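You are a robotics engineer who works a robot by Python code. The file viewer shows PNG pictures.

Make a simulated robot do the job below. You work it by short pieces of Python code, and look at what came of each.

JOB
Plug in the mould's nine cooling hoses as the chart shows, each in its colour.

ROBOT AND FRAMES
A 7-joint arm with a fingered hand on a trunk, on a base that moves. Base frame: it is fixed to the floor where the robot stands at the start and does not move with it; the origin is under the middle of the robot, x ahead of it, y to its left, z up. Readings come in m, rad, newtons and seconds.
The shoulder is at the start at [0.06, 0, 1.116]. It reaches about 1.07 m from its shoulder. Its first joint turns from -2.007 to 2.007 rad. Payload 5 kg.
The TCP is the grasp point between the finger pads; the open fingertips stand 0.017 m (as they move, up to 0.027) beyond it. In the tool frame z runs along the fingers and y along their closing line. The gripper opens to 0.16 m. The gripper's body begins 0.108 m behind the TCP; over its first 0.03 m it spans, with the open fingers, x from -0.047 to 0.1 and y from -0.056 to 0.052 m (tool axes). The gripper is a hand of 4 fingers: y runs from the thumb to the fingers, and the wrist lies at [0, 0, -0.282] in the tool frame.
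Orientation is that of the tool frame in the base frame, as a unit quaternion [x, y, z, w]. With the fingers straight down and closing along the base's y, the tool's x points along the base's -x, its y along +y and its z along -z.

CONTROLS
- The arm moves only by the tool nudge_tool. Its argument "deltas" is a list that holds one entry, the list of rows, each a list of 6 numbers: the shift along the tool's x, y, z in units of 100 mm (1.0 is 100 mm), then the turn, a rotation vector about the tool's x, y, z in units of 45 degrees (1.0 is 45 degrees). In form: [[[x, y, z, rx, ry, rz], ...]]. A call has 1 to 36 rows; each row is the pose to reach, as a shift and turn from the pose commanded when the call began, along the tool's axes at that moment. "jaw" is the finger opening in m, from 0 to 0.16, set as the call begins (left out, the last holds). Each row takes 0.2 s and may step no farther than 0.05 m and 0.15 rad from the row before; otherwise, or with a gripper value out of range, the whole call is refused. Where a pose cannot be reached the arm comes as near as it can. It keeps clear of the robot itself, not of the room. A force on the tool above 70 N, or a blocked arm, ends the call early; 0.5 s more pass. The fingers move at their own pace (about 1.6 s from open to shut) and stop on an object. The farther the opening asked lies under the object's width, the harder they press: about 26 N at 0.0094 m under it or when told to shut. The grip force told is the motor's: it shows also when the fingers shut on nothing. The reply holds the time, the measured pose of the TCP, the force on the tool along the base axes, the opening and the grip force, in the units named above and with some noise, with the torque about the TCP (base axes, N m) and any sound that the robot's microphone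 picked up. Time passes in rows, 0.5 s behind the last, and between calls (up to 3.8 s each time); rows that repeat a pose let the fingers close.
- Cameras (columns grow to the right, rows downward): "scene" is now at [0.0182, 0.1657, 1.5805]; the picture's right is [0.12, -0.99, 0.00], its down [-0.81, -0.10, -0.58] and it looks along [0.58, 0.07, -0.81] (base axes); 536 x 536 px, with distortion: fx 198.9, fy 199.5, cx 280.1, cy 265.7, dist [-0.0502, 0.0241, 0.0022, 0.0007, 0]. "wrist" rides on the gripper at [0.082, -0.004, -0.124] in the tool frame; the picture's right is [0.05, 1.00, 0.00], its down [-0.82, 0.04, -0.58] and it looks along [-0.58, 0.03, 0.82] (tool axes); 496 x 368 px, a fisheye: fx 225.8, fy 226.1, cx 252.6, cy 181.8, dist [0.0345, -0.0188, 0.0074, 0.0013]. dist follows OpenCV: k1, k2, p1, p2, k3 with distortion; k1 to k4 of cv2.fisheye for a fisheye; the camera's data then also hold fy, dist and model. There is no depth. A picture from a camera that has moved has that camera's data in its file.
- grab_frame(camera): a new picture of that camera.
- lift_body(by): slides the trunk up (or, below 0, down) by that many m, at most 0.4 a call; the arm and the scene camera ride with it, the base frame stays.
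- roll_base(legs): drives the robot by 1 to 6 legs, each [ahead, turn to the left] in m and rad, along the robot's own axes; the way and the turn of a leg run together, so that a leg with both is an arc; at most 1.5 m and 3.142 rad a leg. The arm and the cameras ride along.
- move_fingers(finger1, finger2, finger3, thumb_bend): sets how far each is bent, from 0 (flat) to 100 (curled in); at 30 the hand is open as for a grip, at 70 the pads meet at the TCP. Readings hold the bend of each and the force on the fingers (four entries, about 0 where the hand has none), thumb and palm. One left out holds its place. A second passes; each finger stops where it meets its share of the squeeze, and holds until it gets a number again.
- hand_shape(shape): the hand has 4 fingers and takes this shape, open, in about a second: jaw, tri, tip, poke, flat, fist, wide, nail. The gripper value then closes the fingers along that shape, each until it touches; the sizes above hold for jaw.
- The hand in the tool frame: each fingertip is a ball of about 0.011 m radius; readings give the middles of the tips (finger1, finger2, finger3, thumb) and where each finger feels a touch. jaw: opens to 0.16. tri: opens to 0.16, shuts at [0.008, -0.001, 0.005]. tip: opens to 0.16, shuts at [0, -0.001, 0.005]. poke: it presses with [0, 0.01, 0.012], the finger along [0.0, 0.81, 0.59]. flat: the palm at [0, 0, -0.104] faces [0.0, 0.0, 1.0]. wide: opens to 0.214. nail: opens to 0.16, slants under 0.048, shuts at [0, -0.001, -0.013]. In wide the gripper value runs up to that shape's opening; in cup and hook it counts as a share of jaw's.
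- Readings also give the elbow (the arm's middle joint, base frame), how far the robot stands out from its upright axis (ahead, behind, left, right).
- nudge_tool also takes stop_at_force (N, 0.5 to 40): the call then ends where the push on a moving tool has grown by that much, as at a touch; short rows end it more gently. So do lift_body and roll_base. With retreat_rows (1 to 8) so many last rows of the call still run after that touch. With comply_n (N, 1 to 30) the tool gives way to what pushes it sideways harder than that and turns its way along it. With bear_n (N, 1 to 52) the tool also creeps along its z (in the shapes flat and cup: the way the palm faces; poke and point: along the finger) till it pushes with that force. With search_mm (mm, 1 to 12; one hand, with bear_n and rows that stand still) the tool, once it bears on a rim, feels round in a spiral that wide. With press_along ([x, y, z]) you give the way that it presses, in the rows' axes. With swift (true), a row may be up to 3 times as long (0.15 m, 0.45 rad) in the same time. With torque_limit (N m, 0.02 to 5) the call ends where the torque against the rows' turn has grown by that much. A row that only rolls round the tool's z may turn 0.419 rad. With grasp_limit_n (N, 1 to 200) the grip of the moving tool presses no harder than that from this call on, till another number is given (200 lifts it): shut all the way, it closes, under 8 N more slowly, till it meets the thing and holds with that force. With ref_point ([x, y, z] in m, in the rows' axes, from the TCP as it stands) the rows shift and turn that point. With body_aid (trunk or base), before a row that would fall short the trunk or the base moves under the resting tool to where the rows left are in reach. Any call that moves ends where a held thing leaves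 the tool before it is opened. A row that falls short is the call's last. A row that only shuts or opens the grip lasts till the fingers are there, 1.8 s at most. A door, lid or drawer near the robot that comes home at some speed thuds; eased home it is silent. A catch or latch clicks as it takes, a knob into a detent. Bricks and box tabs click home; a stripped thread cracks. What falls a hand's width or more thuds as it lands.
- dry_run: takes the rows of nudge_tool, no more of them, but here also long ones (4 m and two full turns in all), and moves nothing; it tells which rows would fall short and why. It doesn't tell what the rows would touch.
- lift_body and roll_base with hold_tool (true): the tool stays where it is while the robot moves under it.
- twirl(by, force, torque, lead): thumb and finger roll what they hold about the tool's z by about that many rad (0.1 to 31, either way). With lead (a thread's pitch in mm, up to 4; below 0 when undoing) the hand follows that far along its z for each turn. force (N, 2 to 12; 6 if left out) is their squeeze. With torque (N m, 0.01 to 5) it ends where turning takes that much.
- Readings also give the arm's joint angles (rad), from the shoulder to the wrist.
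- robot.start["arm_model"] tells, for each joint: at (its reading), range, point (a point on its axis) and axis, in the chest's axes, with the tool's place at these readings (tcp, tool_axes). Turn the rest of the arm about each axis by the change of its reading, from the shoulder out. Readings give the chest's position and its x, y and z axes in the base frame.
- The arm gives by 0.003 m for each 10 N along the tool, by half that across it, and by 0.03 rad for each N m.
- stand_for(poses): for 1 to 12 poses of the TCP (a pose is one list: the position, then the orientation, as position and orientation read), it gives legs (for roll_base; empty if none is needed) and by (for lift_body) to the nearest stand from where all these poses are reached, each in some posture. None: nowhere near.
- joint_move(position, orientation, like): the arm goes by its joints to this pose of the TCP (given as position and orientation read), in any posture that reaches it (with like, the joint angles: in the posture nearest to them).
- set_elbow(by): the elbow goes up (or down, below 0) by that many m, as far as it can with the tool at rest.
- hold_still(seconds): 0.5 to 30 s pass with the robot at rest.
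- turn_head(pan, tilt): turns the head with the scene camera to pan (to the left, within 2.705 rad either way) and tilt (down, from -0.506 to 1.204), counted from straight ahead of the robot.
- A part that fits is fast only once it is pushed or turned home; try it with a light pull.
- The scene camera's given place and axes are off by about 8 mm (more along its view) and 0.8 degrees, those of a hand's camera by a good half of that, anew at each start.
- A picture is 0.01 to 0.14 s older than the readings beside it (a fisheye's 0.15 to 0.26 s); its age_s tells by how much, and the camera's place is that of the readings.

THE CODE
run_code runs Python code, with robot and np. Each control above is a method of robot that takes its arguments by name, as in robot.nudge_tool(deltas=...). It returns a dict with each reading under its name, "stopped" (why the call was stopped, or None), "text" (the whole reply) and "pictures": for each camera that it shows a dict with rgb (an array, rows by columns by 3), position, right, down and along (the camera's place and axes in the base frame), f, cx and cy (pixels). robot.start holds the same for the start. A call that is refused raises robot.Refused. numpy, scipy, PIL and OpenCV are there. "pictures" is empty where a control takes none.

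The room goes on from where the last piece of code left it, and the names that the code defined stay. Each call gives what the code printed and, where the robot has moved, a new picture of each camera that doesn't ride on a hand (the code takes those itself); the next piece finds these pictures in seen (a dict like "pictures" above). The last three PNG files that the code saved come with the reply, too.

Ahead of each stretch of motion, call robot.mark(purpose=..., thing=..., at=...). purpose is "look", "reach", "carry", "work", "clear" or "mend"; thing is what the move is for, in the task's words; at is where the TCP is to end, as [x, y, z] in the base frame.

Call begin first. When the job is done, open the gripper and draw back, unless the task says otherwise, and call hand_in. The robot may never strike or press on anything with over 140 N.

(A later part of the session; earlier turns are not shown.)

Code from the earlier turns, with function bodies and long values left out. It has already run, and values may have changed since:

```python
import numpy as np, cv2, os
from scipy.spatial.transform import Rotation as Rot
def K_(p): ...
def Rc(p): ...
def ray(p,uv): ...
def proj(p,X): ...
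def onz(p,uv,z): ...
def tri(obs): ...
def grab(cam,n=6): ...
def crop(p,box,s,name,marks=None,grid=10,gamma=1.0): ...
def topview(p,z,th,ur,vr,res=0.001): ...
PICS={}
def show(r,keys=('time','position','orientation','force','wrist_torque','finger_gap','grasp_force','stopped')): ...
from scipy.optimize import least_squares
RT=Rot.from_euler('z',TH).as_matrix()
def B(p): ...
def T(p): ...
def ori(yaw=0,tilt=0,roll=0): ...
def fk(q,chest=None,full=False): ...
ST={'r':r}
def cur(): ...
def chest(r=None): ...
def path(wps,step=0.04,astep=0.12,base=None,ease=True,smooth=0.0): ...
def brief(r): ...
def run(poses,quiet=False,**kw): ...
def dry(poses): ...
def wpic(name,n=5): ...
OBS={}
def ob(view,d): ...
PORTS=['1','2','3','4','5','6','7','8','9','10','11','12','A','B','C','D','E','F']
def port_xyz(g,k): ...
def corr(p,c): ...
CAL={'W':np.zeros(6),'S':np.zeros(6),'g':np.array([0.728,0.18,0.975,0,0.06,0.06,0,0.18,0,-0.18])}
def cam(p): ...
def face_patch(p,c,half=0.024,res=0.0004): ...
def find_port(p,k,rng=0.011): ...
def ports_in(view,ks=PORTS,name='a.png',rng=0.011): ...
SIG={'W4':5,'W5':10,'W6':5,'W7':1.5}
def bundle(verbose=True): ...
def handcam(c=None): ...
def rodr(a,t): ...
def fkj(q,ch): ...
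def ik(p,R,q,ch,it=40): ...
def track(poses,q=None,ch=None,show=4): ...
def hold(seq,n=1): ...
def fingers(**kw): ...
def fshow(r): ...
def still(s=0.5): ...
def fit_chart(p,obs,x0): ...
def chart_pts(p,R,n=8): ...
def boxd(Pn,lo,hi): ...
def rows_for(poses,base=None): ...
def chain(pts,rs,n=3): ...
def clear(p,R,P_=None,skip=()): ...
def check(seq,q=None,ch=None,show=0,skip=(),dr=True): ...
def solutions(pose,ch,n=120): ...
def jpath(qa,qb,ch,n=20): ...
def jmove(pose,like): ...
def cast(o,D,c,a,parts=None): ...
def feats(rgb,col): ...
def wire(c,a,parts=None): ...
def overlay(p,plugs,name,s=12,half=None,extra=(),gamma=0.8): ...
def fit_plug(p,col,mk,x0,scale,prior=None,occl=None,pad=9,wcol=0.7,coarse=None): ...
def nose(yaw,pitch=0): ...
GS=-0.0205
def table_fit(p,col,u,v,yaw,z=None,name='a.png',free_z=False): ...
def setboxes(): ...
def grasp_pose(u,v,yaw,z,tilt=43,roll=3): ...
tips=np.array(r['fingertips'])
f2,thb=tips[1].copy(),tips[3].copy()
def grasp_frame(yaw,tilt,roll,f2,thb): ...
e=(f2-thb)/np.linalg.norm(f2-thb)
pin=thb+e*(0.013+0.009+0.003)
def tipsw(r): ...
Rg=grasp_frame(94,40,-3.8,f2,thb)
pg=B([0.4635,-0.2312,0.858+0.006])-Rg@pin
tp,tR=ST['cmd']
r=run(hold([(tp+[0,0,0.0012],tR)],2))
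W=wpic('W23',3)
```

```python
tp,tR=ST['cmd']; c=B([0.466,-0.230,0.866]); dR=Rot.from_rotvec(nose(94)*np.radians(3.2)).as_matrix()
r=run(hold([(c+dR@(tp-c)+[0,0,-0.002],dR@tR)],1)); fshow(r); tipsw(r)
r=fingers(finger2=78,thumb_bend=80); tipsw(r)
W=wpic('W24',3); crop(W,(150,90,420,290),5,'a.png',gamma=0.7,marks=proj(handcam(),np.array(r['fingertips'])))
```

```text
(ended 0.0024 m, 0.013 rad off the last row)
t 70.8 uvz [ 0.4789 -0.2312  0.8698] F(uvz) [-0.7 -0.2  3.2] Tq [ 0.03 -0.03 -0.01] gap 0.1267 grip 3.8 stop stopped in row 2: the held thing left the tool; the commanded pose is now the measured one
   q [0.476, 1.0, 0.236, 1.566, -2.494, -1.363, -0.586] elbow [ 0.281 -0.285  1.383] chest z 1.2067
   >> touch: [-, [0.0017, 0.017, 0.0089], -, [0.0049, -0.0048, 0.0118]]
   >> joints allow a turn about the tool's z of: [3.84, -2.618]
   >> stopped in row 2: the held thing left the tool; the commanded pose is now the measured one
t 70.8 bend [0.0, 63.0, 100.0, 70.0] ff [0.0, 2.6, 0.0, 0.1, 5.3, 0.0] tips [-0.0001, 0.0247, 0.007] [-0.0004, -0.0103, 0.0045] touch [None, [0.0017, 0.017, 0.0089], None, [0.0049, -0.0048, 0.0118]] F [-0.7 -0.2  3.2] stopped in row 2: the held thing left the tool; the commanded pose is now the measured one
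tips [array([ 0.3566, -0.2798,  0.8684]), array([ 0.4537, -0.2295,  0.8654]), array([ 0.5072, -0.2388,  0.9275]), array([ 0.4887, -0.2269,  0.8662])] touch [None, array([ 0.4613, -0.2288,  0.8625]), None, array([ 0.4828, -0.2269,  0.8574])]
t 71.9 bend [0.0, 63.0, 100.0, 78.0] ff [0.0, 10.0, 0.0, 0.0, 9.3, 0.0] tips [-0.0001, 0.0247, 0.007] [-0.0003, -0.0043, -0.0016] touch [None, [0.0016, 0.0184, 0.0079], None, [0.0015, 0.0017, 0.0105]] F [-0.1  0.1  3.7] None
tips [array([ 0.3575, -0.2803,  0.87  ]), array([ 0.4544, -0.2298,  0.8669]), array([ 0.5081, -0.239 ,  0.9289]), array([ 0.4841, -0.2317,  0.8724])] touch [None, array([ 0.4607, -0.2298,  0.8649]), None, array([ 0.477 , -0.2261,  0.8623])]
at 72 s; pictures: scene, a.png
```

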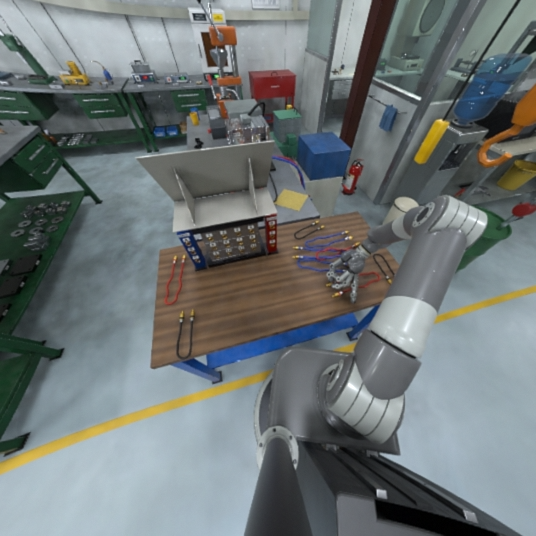

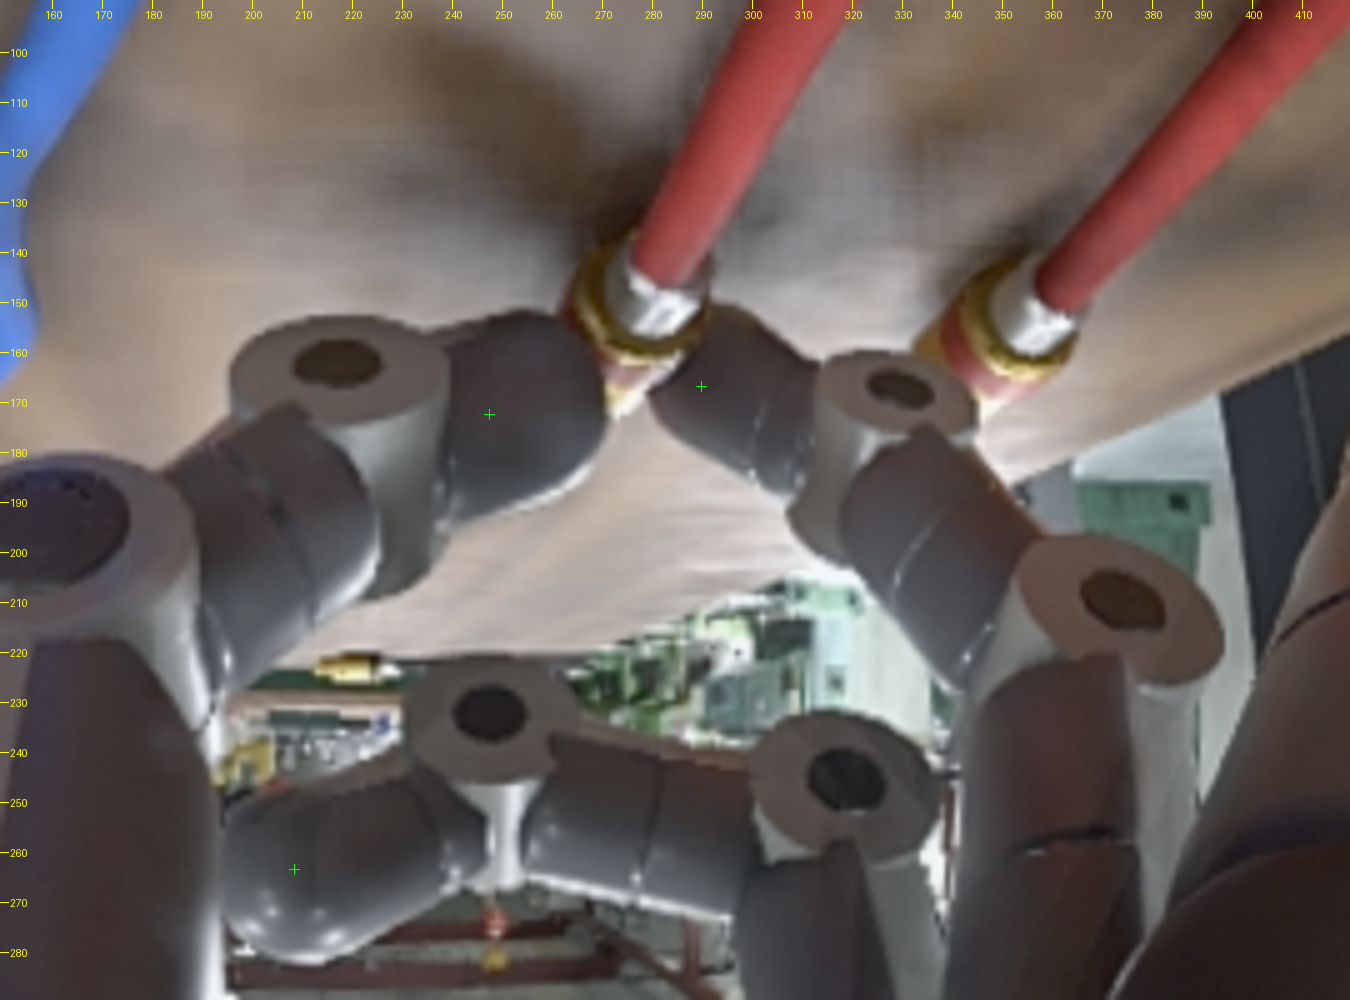

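```python
tp,tR=cur(); ST['cmd']=(tp,tR)
r=run(hold([(tp+[0,0,h],tR) for h in (0.004,0.010,0.016,0.02)])); fshow(r); tipsw(r)
W=wpic('W25',3); crop(W,(150,90,420,290),5,'a.png',gamma=0.7,marks=proj(handcam(),np.array(r['fingertips'])))
```

```text
(ended 0.0077 m, 0.003 rad off the last row)
t 73.1 uvz [ 0.4793 -0.233   0.8837] F(uvz) [-0.4 -0.6  0.7] Tq [ 0.01 -0.02 -0.03] gap 0.1158 grip 0.1 stop stopped in row 5: the held thing left the tool; the commanded pose is now the measured one
   q [0.475, 0.969, 0.236, 1.574, -2.48, -1.388, -0.572] elbow [ 0.28  -0.276  1.394] chest z 1.2068
   >> joints allow a turn about the tool's z of: [3.84, -2.618]
   >> stopped in row 5: the held thing left the tool; the commanded pose is now the measured one
t 73.1 bend [0.0, 67.0, 100.0, 81.0] ff [0.0, 0.0, 0.1, 0.0, 0.0, 0.0] tips [0.0006, 0.017, 0.0055] [-0.0002, 0.0002, -0.0033] touch None F [-0.4 -0.6  0.7] stopped in row 5: the held thing left the tool; the commanded pose is now the measured one
tips [array([ 0.3569, -0.2816,  0.8825]), array([ 0.4619, -0.2319,  0.8798]), array([ 0.5076, -0.2405,  0.9414]), array([ 0.4794, -0.235 ,  0.8864])] touch []
at 73 s; pictures: scene, a.png
```

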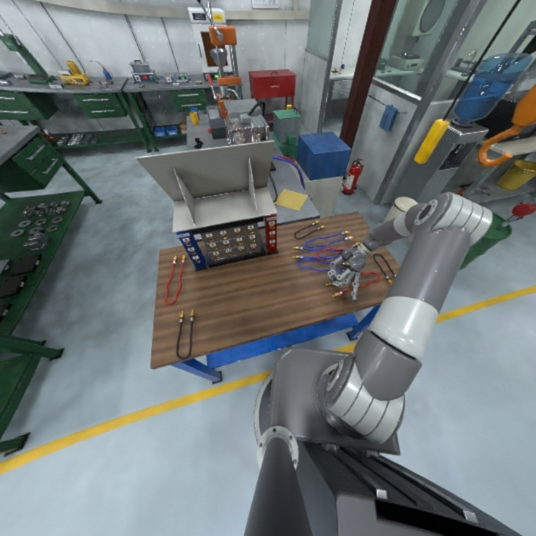

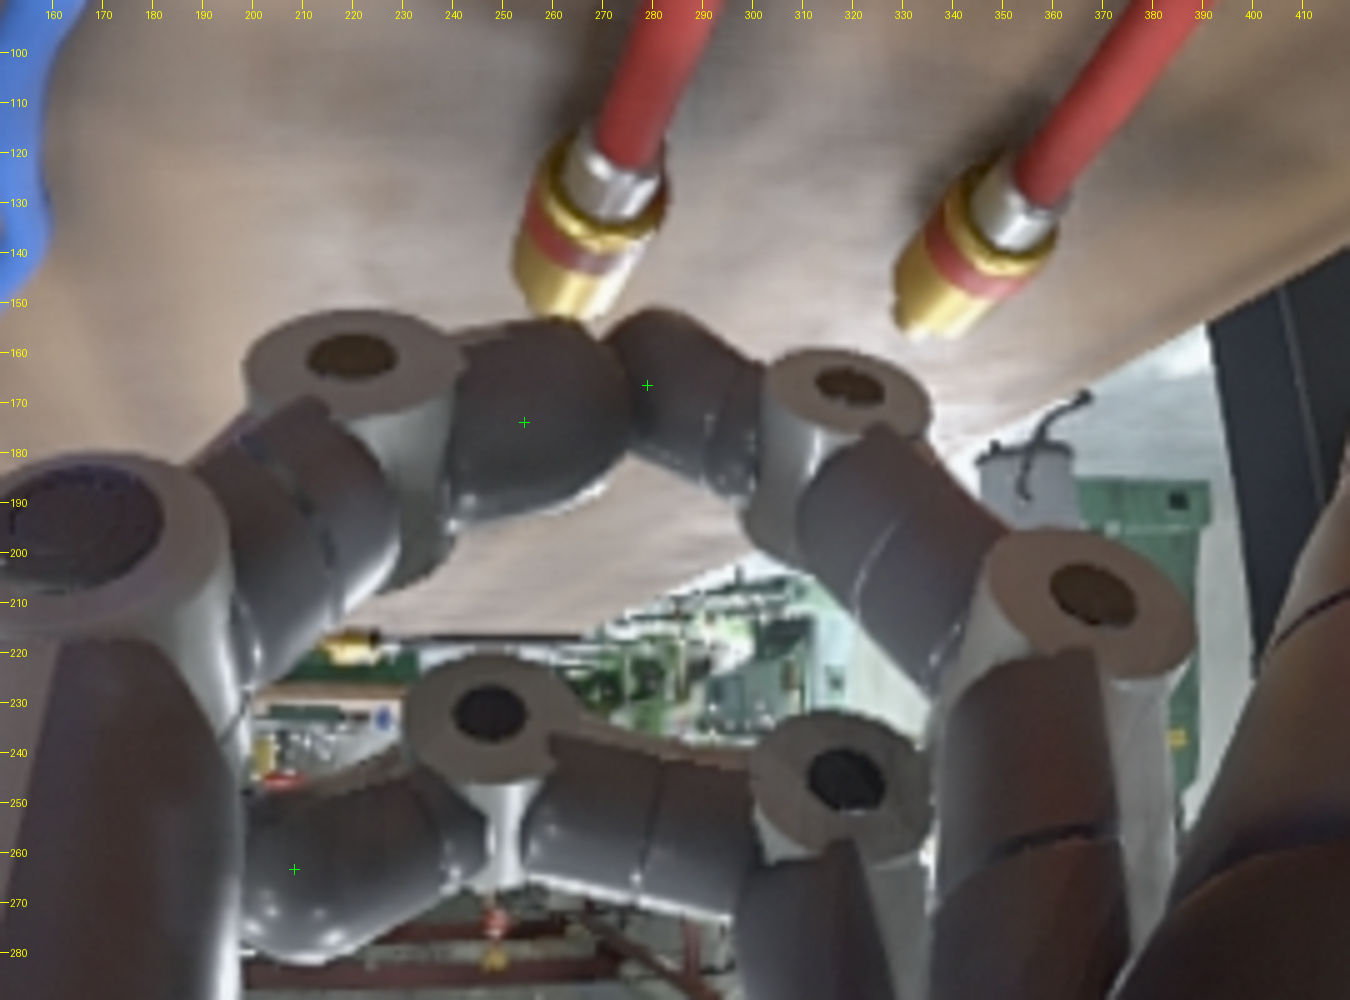

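```python
r=fingers(finger2=62,thumb_bend=63)
W=wpic('W26',3)
x=table_fit(cam(W),'red',0.469,-0.23,94,z=0.8585,name='b.png')
ZT=0.8495; ZP=0.8585; setboxes()
PIN=np.array([0,-0.001,0.005])
pg,Rg=grasp_pose(x[0],x[1],x[2],ZT+0.0152,tilt=38,roll=-2)
print([T(pg+Rg@t) for t in np.array(r['fingertips'])])
r=run(path([(pg+[0,0,0.014],Rg),(pg+[0,0,0.005],Rg)],step=0.012,astep=0.06),quiet=True)
r=run(path([(pg+[0,0,-0.003],Rg)],step=0.002,ease=False),stop_at_force=2.5); fshow(r); tipsw(r)
W=wpic('W27',3); crop(W,(150,90,420,290),5,'a.png',gamma=0.7,marks=proj(handcam(),np.array(r['fingertips'])))
```

```text
t 74.4 bend [0.0, 62.0, 100.0, 63.0] ff [0.0, 0.0, 0.0, 0.1, 0.0, 0.0] tips [0.0003, 0.0259, 0.0063] [-0.0003, -0.0262, 0.0035] touch None F [-0.1 -0.   0. ] None
plug [ 0.471  -0.2369 91.1238] cost 138.8
[array([ 0.3439, -0.2768,  0.8592]), array([ 0.4442, -0.2368,  0.8626]), array([ 0.4931, -0.2482,  0.9285]), array([ 0.4962, -0.2371,  0.8669])]
   (ended 0.0050 m, 0.003 rad off the last row)
t 77.0 uvz [ 0.4702 -0.2397  0.8706] F(uvz) [-0.2 -1.1  4.4] Tq [0.02 0.09 0.02] gap 0.1434 grip 2.3 stop stopped in row 4: the force on the tool changed by as much as was asked; the commanded pose now lies on the row's line, as far along as the tool got
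   q [0.532, 0.937, 0.23, 1.686, -2.466, -1.206, -0.709] elbow [ 0.26  -0.286  1.407] chest z 1.2069
   >> touch: [-, [0.0061, 0.0251, 0.0191], -, -]
   >> joints allow a turn about the tool's z of: [4.014, -2.443]
   >> stopped in row 4: the force on the tool changed by as much as was asked; the commanded pose now lies on the row's line, as far along as the tool got
t 77.0 bend [0.0, 62.0, 100.0, 63.0] ff [0.1, 4.5, 0.0, 0.0, 0.0, 0.0] tips [0.0001, 0.026, 0.0071] [-0.0004, -0.0267, 0.0043] touch [None, [0.0061, 0.0251, 0.0191], None, None] F [-0.2 -1.1  4.4] stopped in row 4: the force on the tool changed by as much as was asked; the commanded pose now lies on the row's line, as far along as the tool got
tips [array([ 0.3443, -0.2768,  0.8611]), array([ 0.4444, -0.236 ,  0.864 ]), array([ 0.4933, -0.248 ,  0.9305]), array([ 0.4969, -0.2361,  0.8684])] touch [None, array([ 0.4457, -0.2333,  0.8509]), None, None]
at 77 s; pictures: scene, b.png, a.png
```

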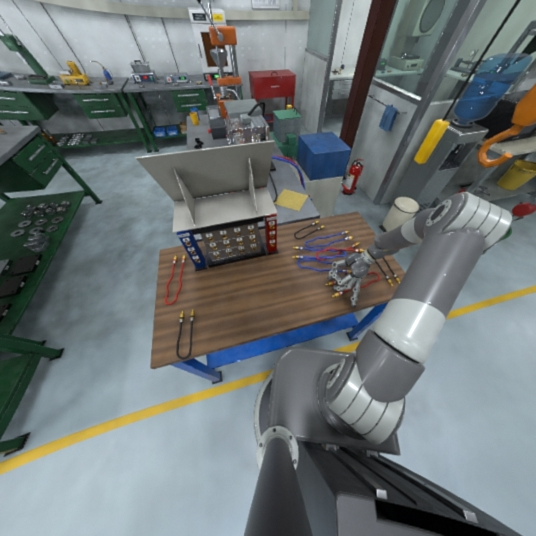

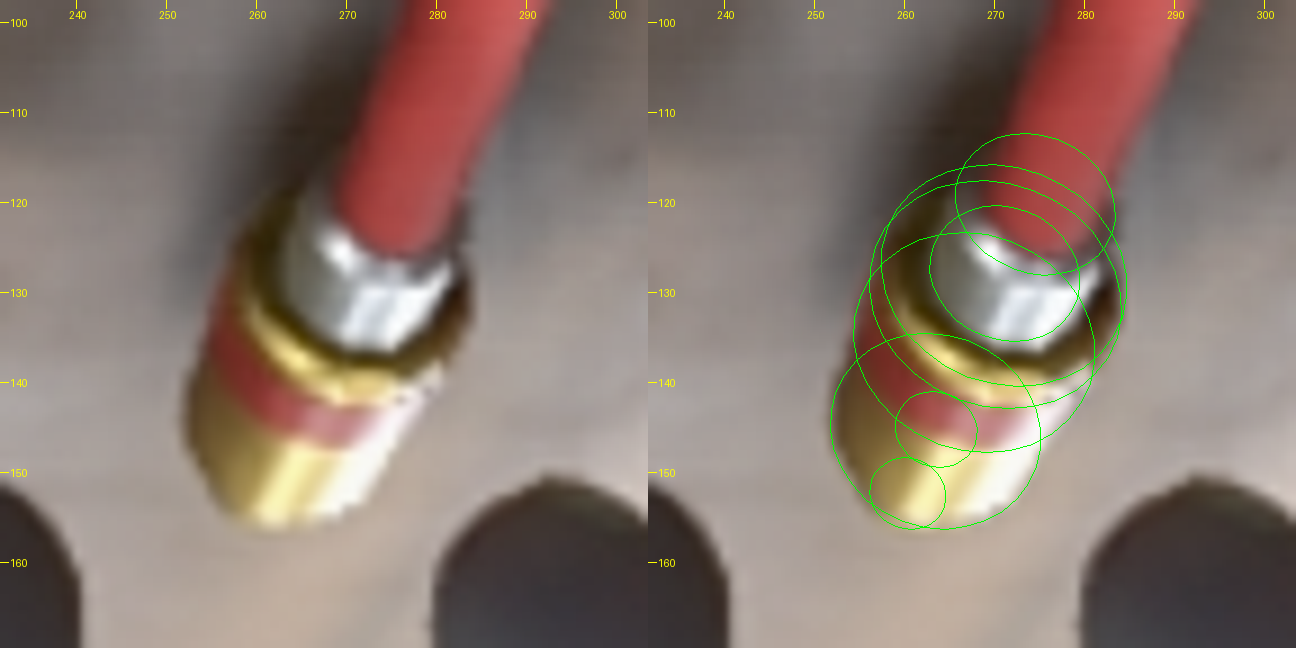

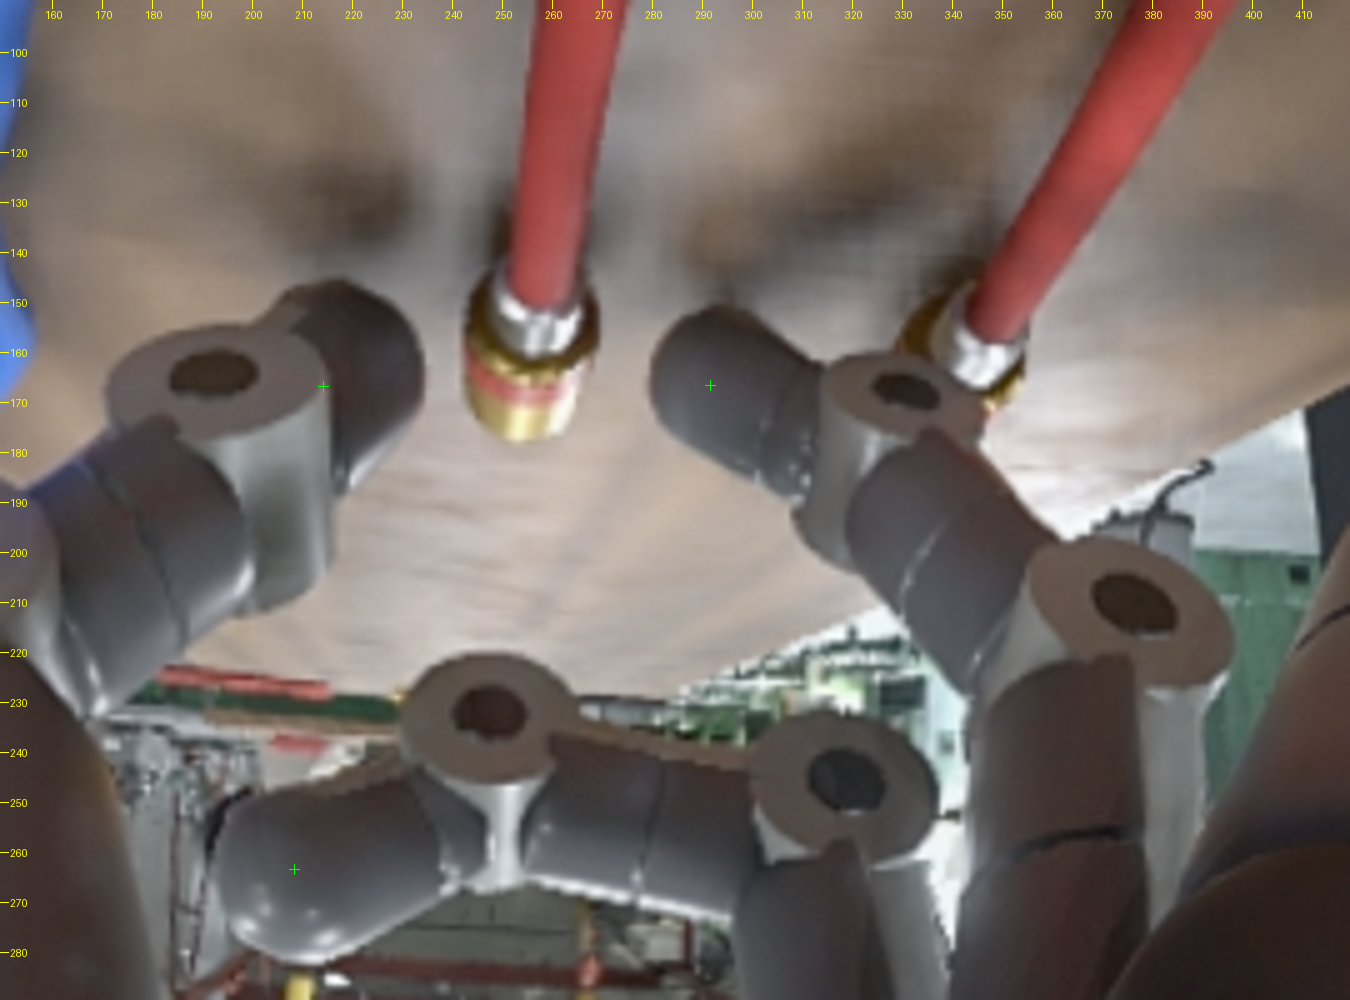

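```python
ZCON={k:0.8587 for k in ['b1a','b1b','b2a','b2b','b3a','b3b','k1a','k1b','k2a','k2b','r1a','r1b','r2b']}
def bundle(verbose=False):
    names=sorted({k for v,k in OBS if k not in PORTS and sum(1 for vv,kk in OBS if kk==k)>1})
    views=sorted({v for v,k in OBS})
    X0=[tri([(cam(PICS[v]),OBS[(v,kk)]) for v,kk in OBS if kk==k])[0] for k in names]
    x0=np.r_[CAL['W'],CAL['S'],CAL['g'],np.zeros(6*len(views)),np.ravel(X0)]
    nv=len(views); sg=np.array([SIG.get(v,1) for v in views])[:,None]
    byv={v:[k for vv,k in OBS if vv==v and (k in PORTS or k in names)] for v in views}
    def res(x,det=False):
        cw,cs,g=x[:6],x[6:12],x[12:22]; dv=x[22:22+6*nv].reshape(-1,6); X=dict(zip(names,x[22+6*nv:].reshape(-1,3)))
        out=[];D={}
        for i,v in enumerate(views):
            p=corr(PICS[v],(cw if v[0]=='W' else cs)+dv[i])
            ks=byv[v]
            e=proj(p,np.array([port_xyz(g,k) if k in PORTS else X[k] for k in ks]))-np.array([OBS[(v,k)] for k in ks])
            out.append(e.ravel()/0.4); D[v]=dict(zip(ks,e))
        out+= [cw[:3]/0.003,cw[3:]/0.006,cs[:3]/0.006,cs[3:]/0.01,(dv[:,:3]/sg).ravel()/0.0007,(dv[:,3:]/np.sqrt(sg)).ravel()/0.002]
        out.append(np.array([X[k][2]-z for k,z in ZCON.items() if k in X])/0.0015)
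        if 'extra' in CAL: out.append(CAL['extra'](cw,g))
        return (D,X,dv) if det else np.concatenate(out)
    s=least_squares(res,x0,loss='soft_l1',f_scale=2,x_scale=0.01)
    CAL['W'],CAL['S'],CAL['g']=s.x[:6],s.x[6:12],s.x[12:22]
    D,X,dv=res(s.x,True); CAL['X']=X; CAL['dv']=dict(zip(views,dv))
    C=np.linalg.inv(s.jac.T@s.jac); sd=np.sqrt(np.diag(C))
    print('W',CAL['W'],'sd',sd[:6]); print('S',CAL['S']); print('g',CAL['g'],'sd',sd[12:22])
    for i,v in enumerate(views):
        e=np.array(list(D[v].values())); print(v,'rms %.2f'%np.sqrt((e**2).mean()),dv[i],{k:x.round(1) for k,x in D[v].items() if abs(x).max()>1.0})
    if verbose:
        for k in names: print(k,T(X[k]))
bundle(); setboxes()
for v in ['W14','W15','W19','W26','W27']:
    print(v); x=table_fit(cam(PICS[v]),'red',0.465 if v<'W2' else 0.471,-0.232,92,z=0.8587,name=None); x=table_fit(cam(PICS[v]),'red',x[0],x[1],92,z=0.8587,name='b.png',free_z=True)
H=handcam(); H['rgb']=PICS['W27']['rgb']; crop(H,(170,120,370,290),6,'a.png',marks=proj(H,np.array(ST['r']['fingertips'])),gamma=0.6)
```

```text
W [-0.0011  0.0034  0.0005 -0.0021 -0.0026  0.0102] sd [0.0009 0.001  0.0011 0.0021 0.002  0.0021]
S [-0.0037  0.0004  0.0015 -0.0022  0.0133 -0.0032]
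g [ 0.7336  0.1739  0.9742 -0.0042  0.0604  0.0603 -0.      0.1852 -0.0006 -0.1859] sd [0.0012 0.0011 0.001  0.0036 0.0002 0.0002 0.0007 0.0007 0.0005 0.0006]
S0 rms 0.18 [-0.     -0.     -0.     -0.0002 -0.0001  0.0005] {}
S1 rms 0.24 [-0.      0.      0.0001  0.0002  0.0006 -0.0006] {'b3b': array([1.1, 0.1])}
W0 rms 0.20 [ 0.     -0.      0.0003 -0.0005 -0.0008  0.0004] {}
W14 rms 0.21 [-0.0002  0.0001 -0.0002  0.0013 -0.0003 -0.    ] {}
W2 rms 0.22 [ 0.0001 -0.     -0.0001 -0.0018  0.0001  0.0007] {}
W4 rms 0.26 [-0.0023 -0.001   0.0003  0.0039  0.0019  0.0034] {'C': array([0.1, 1.1])}
W5 rms 0.21 [-0.0093 -0.0008  0.0002  0.0039  0.0086  0.003 ] {}
W6 rms 0.23 [ 0.0022  0.0022 -0.0021 -0.0001 -0.0016 -0.0064] {}
W7 rms 0.28 [ 0.0009  0.0005 -0.0006 -0.0003  0.002   0.0001] {}
W8 rms 0.12 [-0.0002 -0.0001  0.0004 -0.0001 -0.0014 -0.0001] {}
W14
plug [ 0.4655 -0.2325 93.7343] cost 67.6
plug [ 0.4655 -0.2317 93.3104  0.8582] cost 66.7
W15
plug [ 0.4658 -0.2329 94.15  ] cost 216.0
plug [ 0.4654 -0.2312 94.9071  0.8584] cost 214.6
W19
plug [ 0.4642 -0.2314 93.9247] cost 115.4
plug [ 0.4642 -0.2306 94.2803  0.8584] cost 109.8
W26
plug [ 0.4709 -0.2347 90.9514] cost 131.3
plug [ 0.4705 -0.2329 90.5444  0.8577] cost 129.4
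W27
plug [ 0.471  -0.2341 89.7762] cost 177.9
plug [ 0.471  -0.2345 90.1362  0.8587] cost 177.9
at 77 s; pictures: b.png, a.png
```

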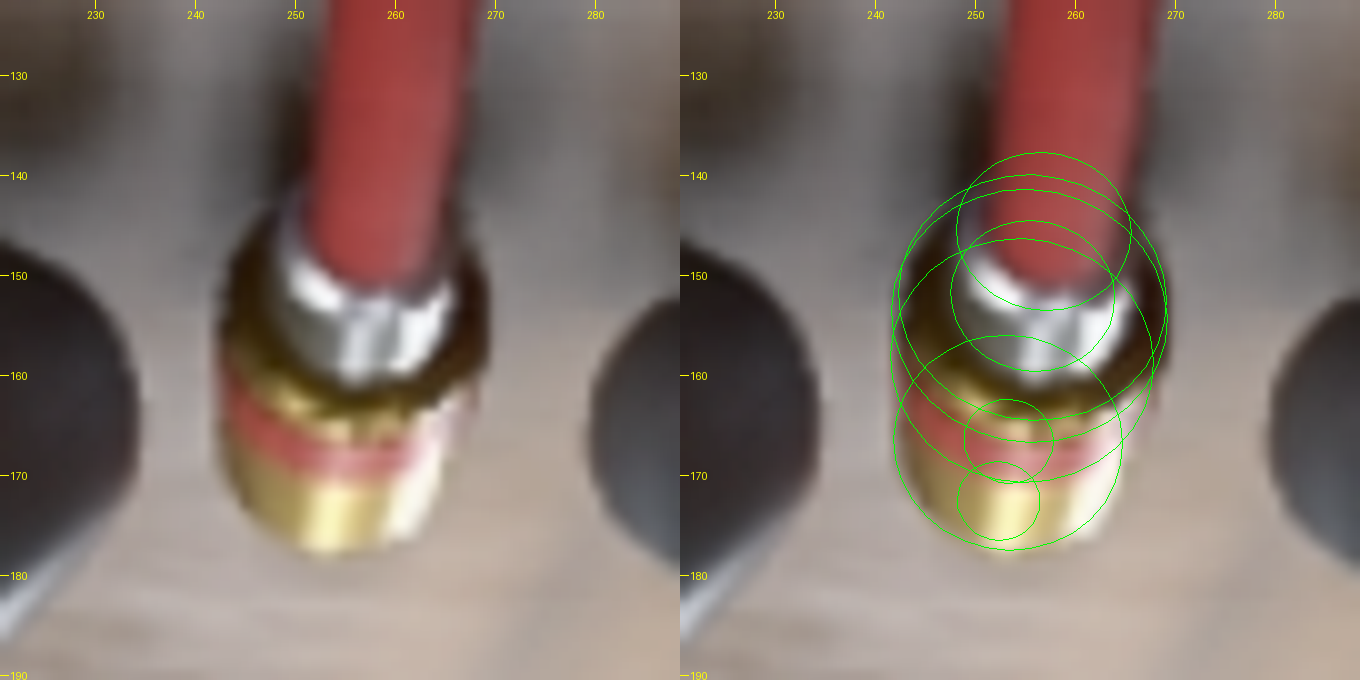

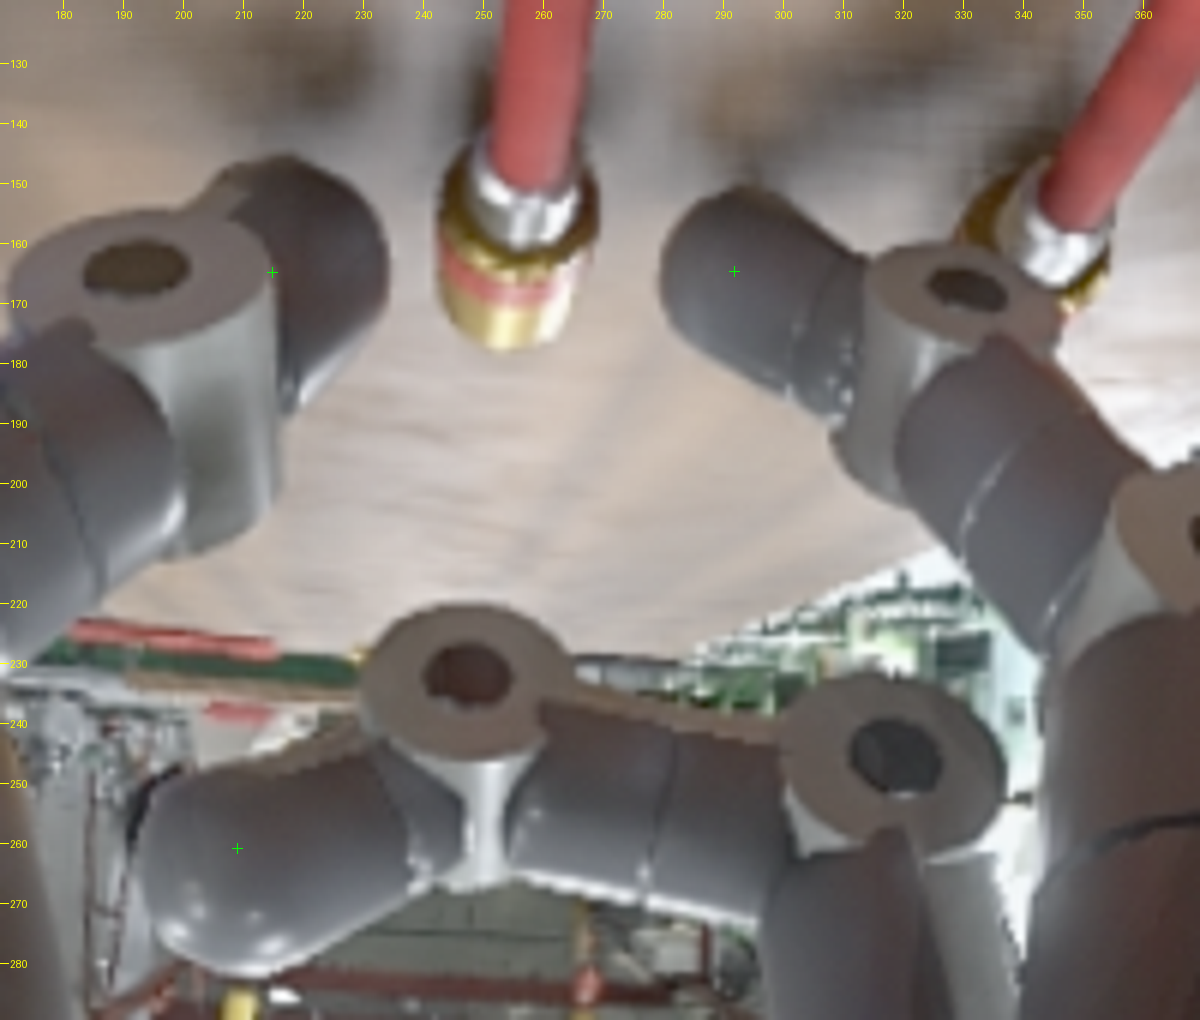

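```python
tp,tR=ST['cmd']
c=tp+tR@PIN; dR=Rot.from_rotvec(nose(91)*np.radians(1.0)).as_matrix()
r=run([(c+dR@(tp-c)+B([0,0.002,-0.0005]),dR@tR)]); fshow(r); tipsw(r)
r=fingers(finger2=69,thumb_bend=69); tipsw(r)
W=wpic('W28',3); crop(W,(170,120,370,290),6,'a.png',gamma=0.7,marks=proj(handcam(),np.array(r['fingertips'])))
```

```text
t 77.8 uvz [ 0.4715 -0.2362  0.8689] F(uvz) [ 0.4 -0.5  0.8] Tq [ 0.02 -0.06  0.  ] gap 0.1461 grip 1.2 stop None
   q [0.52, 0.935, 0.225, 1.684, -2.47, -1.204, -0.695] elbow [ 0.265 -0.284  1.404] chest z 1.2068
   >> touch: [-, -, -, [0.0078, -0.0296, 0.0189]]
   >> joints allow a turn about the tool's z of: [3.84, -2.443]
t 77.8 bend [0.0, 61.0, 100.0, 63.0] ff [0.0, 0.0, 0.0, 0.1, 1.8, 0.0] tips [0.0003, 0.0286, 0.0049] [-0.0004, -0.0267, 0.0043] touch [None, None, None, [0.0078, -0.0296, 0.0189]] F [ 0.4 -0.5  0.8] None
tips [array([ 0.3423, -0.2748,  0.863 ]), array([ 0.4429, -0.234 ,  0.8642]), array([ 0.4953, -0.2442,  0.9286]), array([ 0.4982, -0.2327,  0.8664])] touch [None, None, None, array([ 0.5014, -0.2302,  0.8499])]
t 79.0 bend [0.0, 67.0, 100.0, 69.0] ff [0.0, 6.9, 0.0, 0.0, 11.9, 0.0] tips [-0.0001, 0.0165, 0.0076] [0.0002, -0.0177, 0.006] touch [None, [0.0005, 0.0082, 0.0094], None, [0.0043, -0.0145, 0.0144]] F [-0.6 -0.5  4.6] None
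tips [array([ 0.3445, -0.2739,  0.8638]), array([ 0.4536, -0.233 ,  0.8642]), array([ 0.4944, -0.2453,  0.9299]), array([ 0.4878, -0.2334,  0.8658])] touch [None, array([ 0.4619, -0.2322,  0.8625]), None, array([ 0.4847, -0.2316,  0.8566])]
at 79 s; pictures: scene, a.png
```

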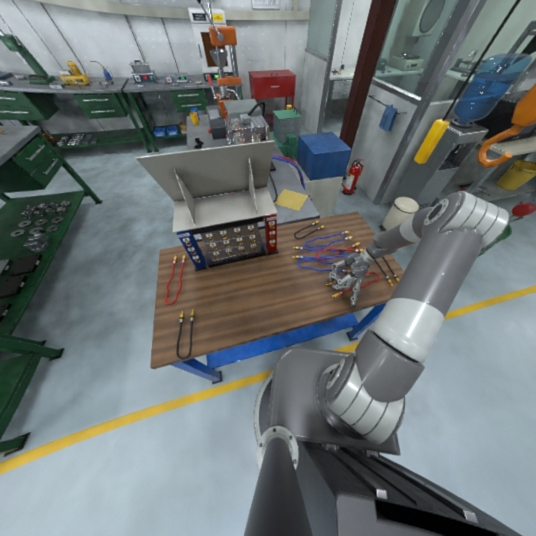

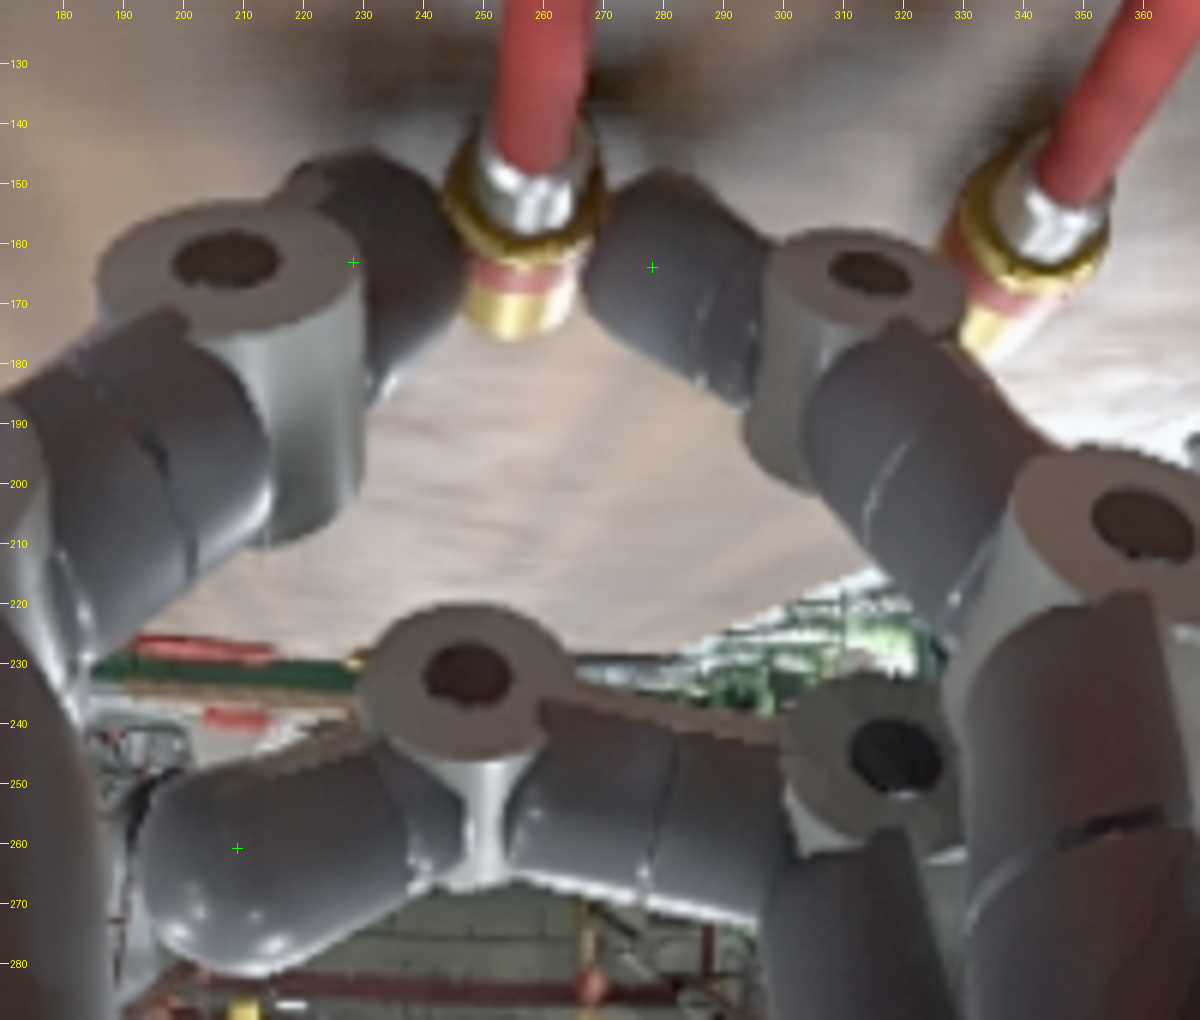

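```python
tp,tR=ST['cmd']
r=run(hold([(tp+[0,0,h],tR) for h in (0.004,0.010,0.017,0.022)])); fshow(r); tipsw(r)
W=wpic('W29',3); crop(W,(170,100,370,270),6,'a.png',gamma=0.7,marks=proj(handcam(),np.array(r['fingertips'])))
```

```text
t 80.2 uvz [ 0.4709 -0.2391  0.8911] F(uvz) [-0.6  0.1 -1. ] Tq [ 0.04 -0.01  0.01] gap 0.1368 grip 5.1 stop None
   q [0.518, 0.894, 0.223, 1.696, -2.456, -1.244, -0.663] elbow [ 0.258 -0.278  1.418] chest z 1.2068
   >> touch: [-, [0.001, 0.006, 0.0099], -, [0.0026, -0.0102, 0.0086]]
   >> joints allow a turn about the tool's z of: [3.84, -2.618]
t 80.2 bend [0.0, 68.0, 100.0, 69.0] ff [0.0, 5.3, 0.1, 0.1, 5.4, 0.0] tips [0.0008, 0.0138, 0.0077] [0.0001, -0.0205, 0.0069] touch [None, [0.001, 0.006, 0.0099], None, [0.0026, -0.0102, 0.0086]] F [-0.6  0.1 -1. ] None
tips [array([ 0.3452, -0.2754,  0.8847]), array([ 0.4571, -0.2353,  0.8843]), array([ 0.4952, -0.2472,  0.9505]), array([ 0.4914, -0.2345,  0.8859])] touch [None, array([ 0.4649, -0.2339,  0.8826]), None, array([ 0.4812, -0.2357,  0.8829])]
at 80 s; pictures: scene, a.png
```

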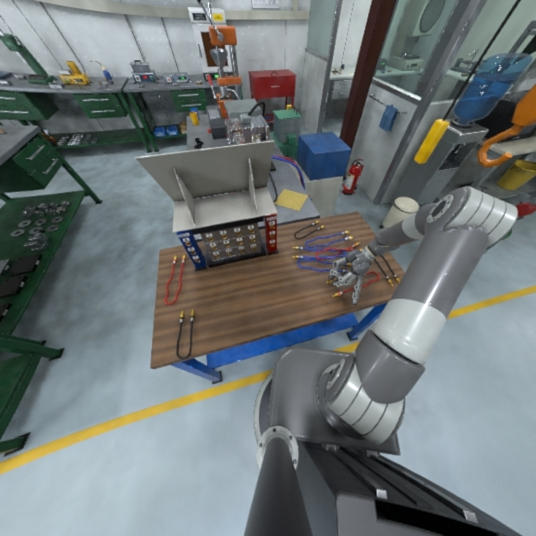

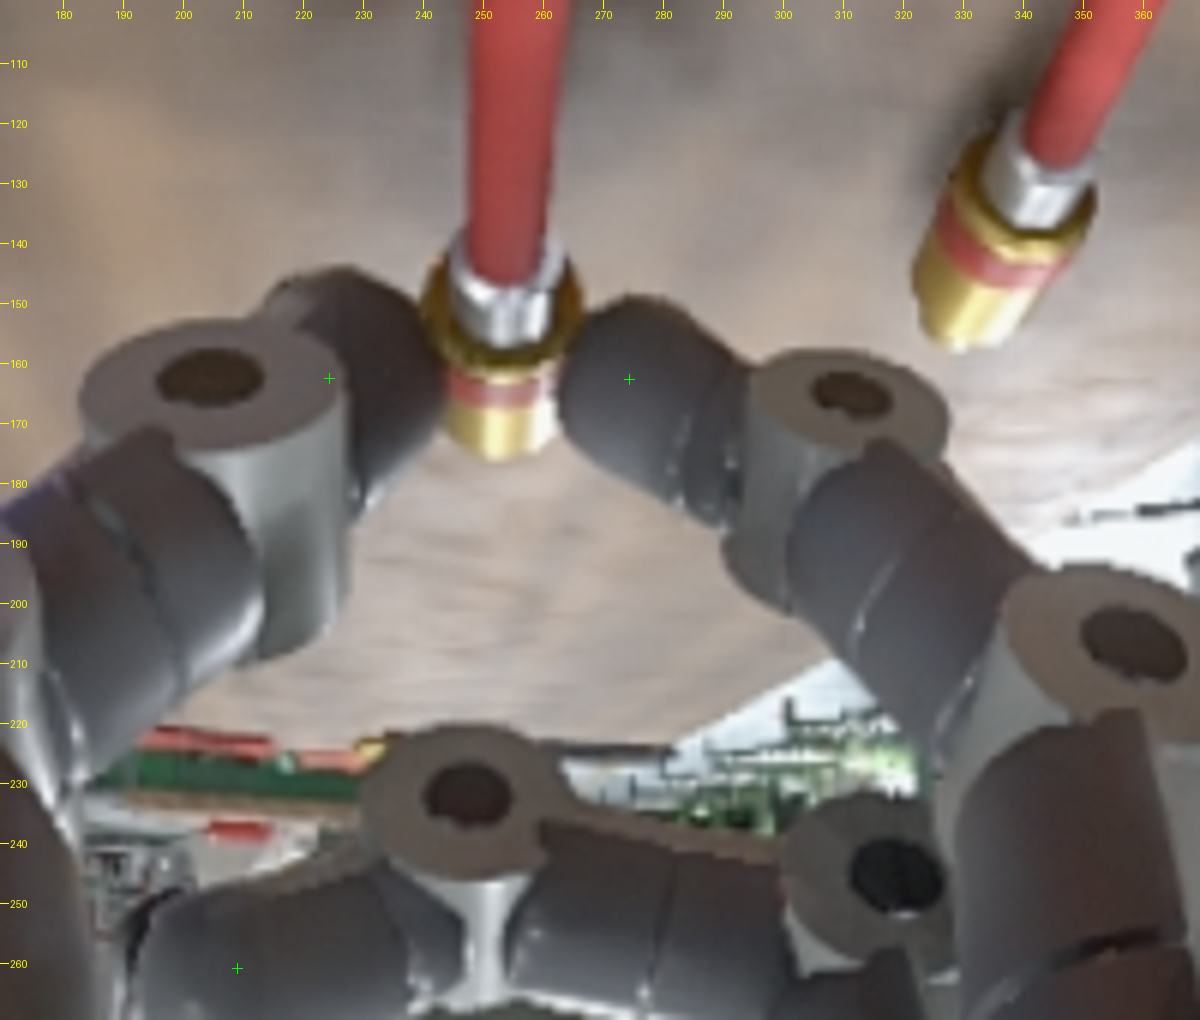

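```python
def sph_occl(cs):
    def f(o,D):
        best=np.full(len(D),np.inf)
        for c,rr in cs:
            b=D@(c-o); disc=b*b-((c-o)@(c-o)-rr*rr); t=np.where(disc>0,b-np.sqrt(np.maximum(disc,0)),np.inf); best=np.minimum(best,t)
        return best
    return f
def inhand_mk(x):
    """x: y offset, drop below the pinch line, shift along the plug, tilt (deg), yaw (deg); returns shoulder and axis in the tool frame"""
    al,ya=np.radians(x[3]),np.radians(x[4])
    a0=np.array([-np.cos(al),0,np.sin(al)]); dn=np.array([np.sin(al),0,np.cos(al)]); a=a0*np.cos(ya)+np.array([0,1,0])*np.sin(ya)
    return np.array([0,x[0],0.007])+dn*x[1]+a*(x[2]-GS),a
def inhand(view,col,x0=None,name='a.png'):
    p=PICS[view]; H=handcam(); H['rgb']=p['rgb']; t=np.array(p['tips'])
    x0=np.array([(t[1][1]+t[3][1])/2+0.001,0.005,0,38,0]) if x0 is None else np.array(x0)
    oc=sph_occl([(t[1],0.0095),(t[3],0.0125),(t[1]+[0,0.008,-0.006],0.0095),(t[3]+[0,-0.005,-0.007],0.0125)])
    x,f=fit_plug(H,col,inhand_mk,x0,[.001,.001,.0015,3,3],occl=oc,pad=5,prior=lambda x:((x[2]-x0[2])/0.004)**2*3)
    overlay(H,[inhand_mk(x)],name,half=30); print('in hand: y %.4f drop %.4f along %.4f tilt %.1f yaw %.1f'%tuple(x),'cost %.0f'%f); return x
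xh=inhand('W29','red')
def ins_pose(k,xh,gap,roll=0,dv=0,dz=0,pitch=0,yaw=0):
    """tool pose that puts the plug's shoulder `gap` in front of the ring of port k"""
    c,a=inhand_mk(xh)
    ey=np.array([0,1.,0])-a*a[1]; ey/=np.linalg.norm(ey); Ft=np.stack([a,ey,np.cross(a,ey)],1)
    Fw=RT@Rot.from_euler('ZYX',[yaw+np.degrees(CAL['g'][3]),-pitch,roll],degrees=True).as_matrix()
    R=Fw@Ft.T; n=nose(np.degrees(CAL['g'][3]))
    tip=port_xyz(CAL['g'],k)-n*(gap-0.0145)+B([0,dv,dz])
    return tip-R@(c+a*0.0145),R
pre=ins_pose('F',xh,0.045,dz=-0.004)
tp,tR=ST['cmd']
seq=path([(B([0.48,-0.20,0.925]),ori(88,38,0)),(B([0.53,-0.07,0.94]),ori(55,38,0)),(B([0.60,-0.02,0.935]),ori(15,38,0)),pre],smooth=3,step=0.03,astep=0.11)
check(seq,show=3); print(clear(*ins_pose('F',xh,0),skip=('table',)))
```

```text
in hand: y -0.0014 drop 0.0069 along -0.0010 tilt 38.2 yaw -0.2 cost 128
0 [ 0.47 -0.23  0.9 ] [ 0.52  0.88  0.23  1.71 -2.45 -1.24 -0.66] elb [ 0.26 -0.27  1.43] err 0.000 0.00
3 [ 0.49 -0.17  0.93] [ 0.49  0.74  0.28  1.91 -2.34 -1.06 -0.58] elb [ 0.25 -0.24  1.47] err 0.000 0.00
6 [ 0.52 -0.1   0.94] [ 0.47  0.64  0.38  2.14 -2.13 -0.71 -0.61] elb [ 0.23 -0.21  1.5 ] err 0.000 0.00
9 [ 0.55 -0.06  0.94] [ 0.53  0.63  0.6   2.27 -1.76 -0.33 -0.82] elb [ 0.23 -0.22  1.5 ] err 0.000 0.00
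12 [ 0.58 -0.03  0.94] [ 0.23  0.57  0.44  2.33 -0.66 -0.34 -1.45] elb [ 0.26 -0.15  1.51] err 0.000 0.00
15 [ 0.63 -0.01  0.93] [-0.25  0.58  0.14  2.24 -0.01 -0.39 -1.54] elb [ 0.3  -0.06  1.51] err 0.000 0.00
17 [ 0.66 -0.01  0.92] [-0.41  0.62  0.02  2.16  0.19 -0.36 -1.56] elb [ 0.31 -0.02  1.5 ] err 0.000 0.00
rows 18 ik err 0.000 limit margin 0.24 max dq 0.49 min clear (0.0293, 'table', 'f1') row 0 end (0.0559, 'red', 'f3') q [-0.41  0.62  0.02  2.16  0.19 -0.36 -1.56] elbow [ 0.31 -0.02  1.5 ]
  dry: every row is in reach
(0.0109, 'red', 'f3')
at 80 s; pictures: scene, a.png
```

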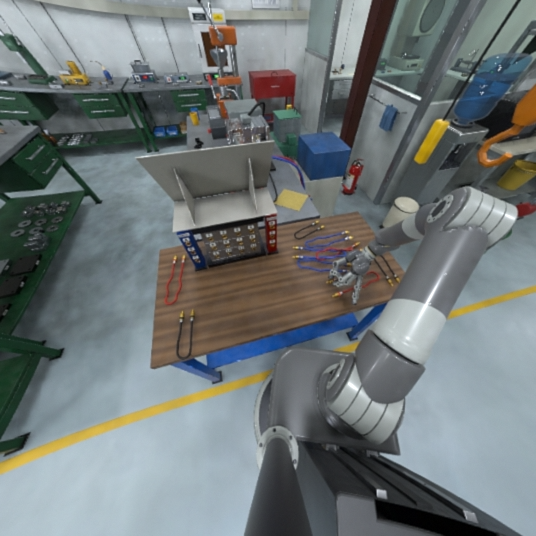

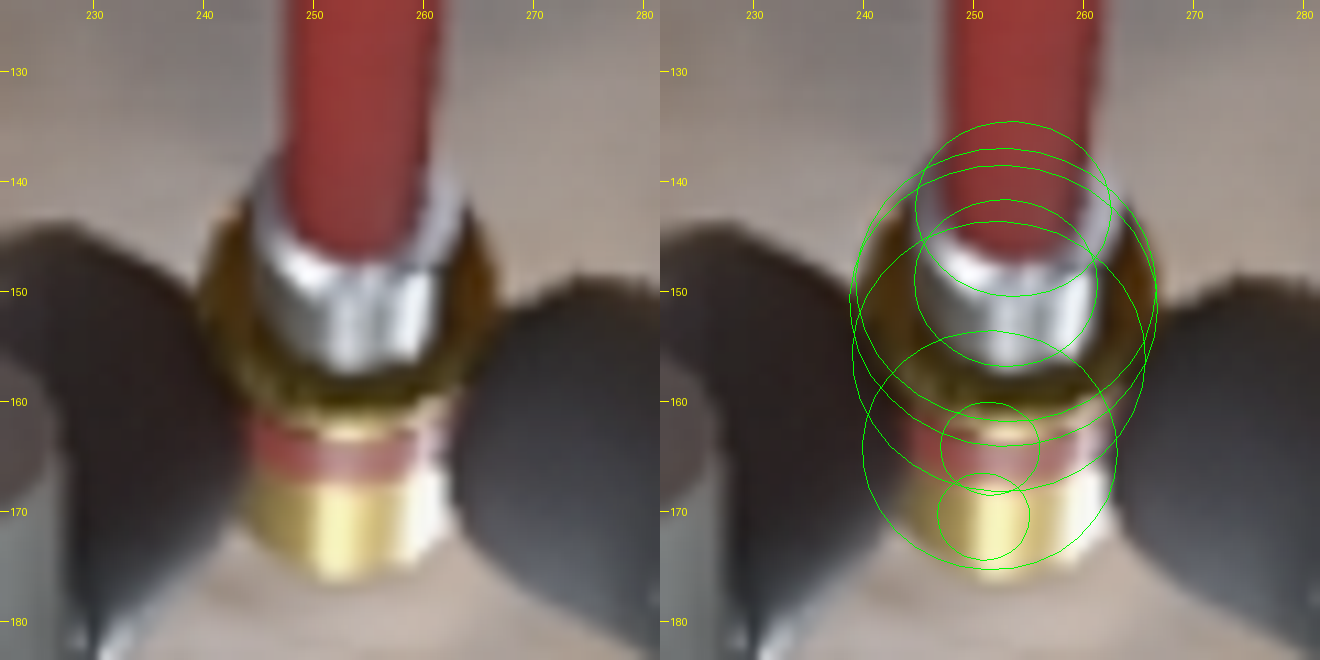

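```python
robot.mark(purpose='carry',thing='red hose',at=list(ins_pose('F',xh,0)[0]))
seq=path([(B([0.48,-0.20,0.925]),ori(88,38,0)),(B([0.53,-0.07,0.94]),ori(55,38,0)),(B([0.60,-0.02,0.935]),ori(15,38,0)),pre],smooth=3,step=0.025,astep=0.09)
r=run(hold(seq)); fshow(r)
W=wpic('W30'); crop(W,(0,0,496,368),3,'b.png',grid=20,marks=proj(cam(W),np.array([port_xyz(CAL['g'],k) for k in PORTS])))
xh=inhand('W30','red',xh)
S=grab('scene',4); crop(S,(170,190,400,340),6,'c.png')
```

```text
(ended 0.1449 m, 0.937 rad off the last row)
t 82.8 uvz [ 0.5322 -0.0704  0.9356] F(uvz) [ 0.2 -0.7  0.3] Tq [0.01 0.01 0.02] gap 0.1329 grip 0.0 stop stopped in row 11: the held thing left the tool; the commanded pose is now the measured one
   q [0.461, 0.621, 0.449, 2.204, -2.002, -0.555, -0.648] elbow [ 0.234 -0.205  1.502] chest z 1.2067
   >> joints allow a turn about the tool's z of: [3.665, -2.967]
   >> stopped in row 11: the held thing left the tool; the commanded pose is now the measured one
t 82.8 bend [0.0, 69.0, 100.0, 70.0] ff [0.0, 0.0, 0.0, 0.1, 0.0, 0.0] tips [0.0001, 0.012, 0.0057] [-0.0004, -0.0162, 0.006] touch None F [ 0.2 -0.7  0.3] stopped in row 11: the held thing left the tool; the commanded pose is now the measured one
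in hand: y -0.1459 drop 0.1347 along -0.0010 tilt -56.1 yaw 272.5 cost 351
at 83 s; pictures: scene, b.png, a.png, c.png
```

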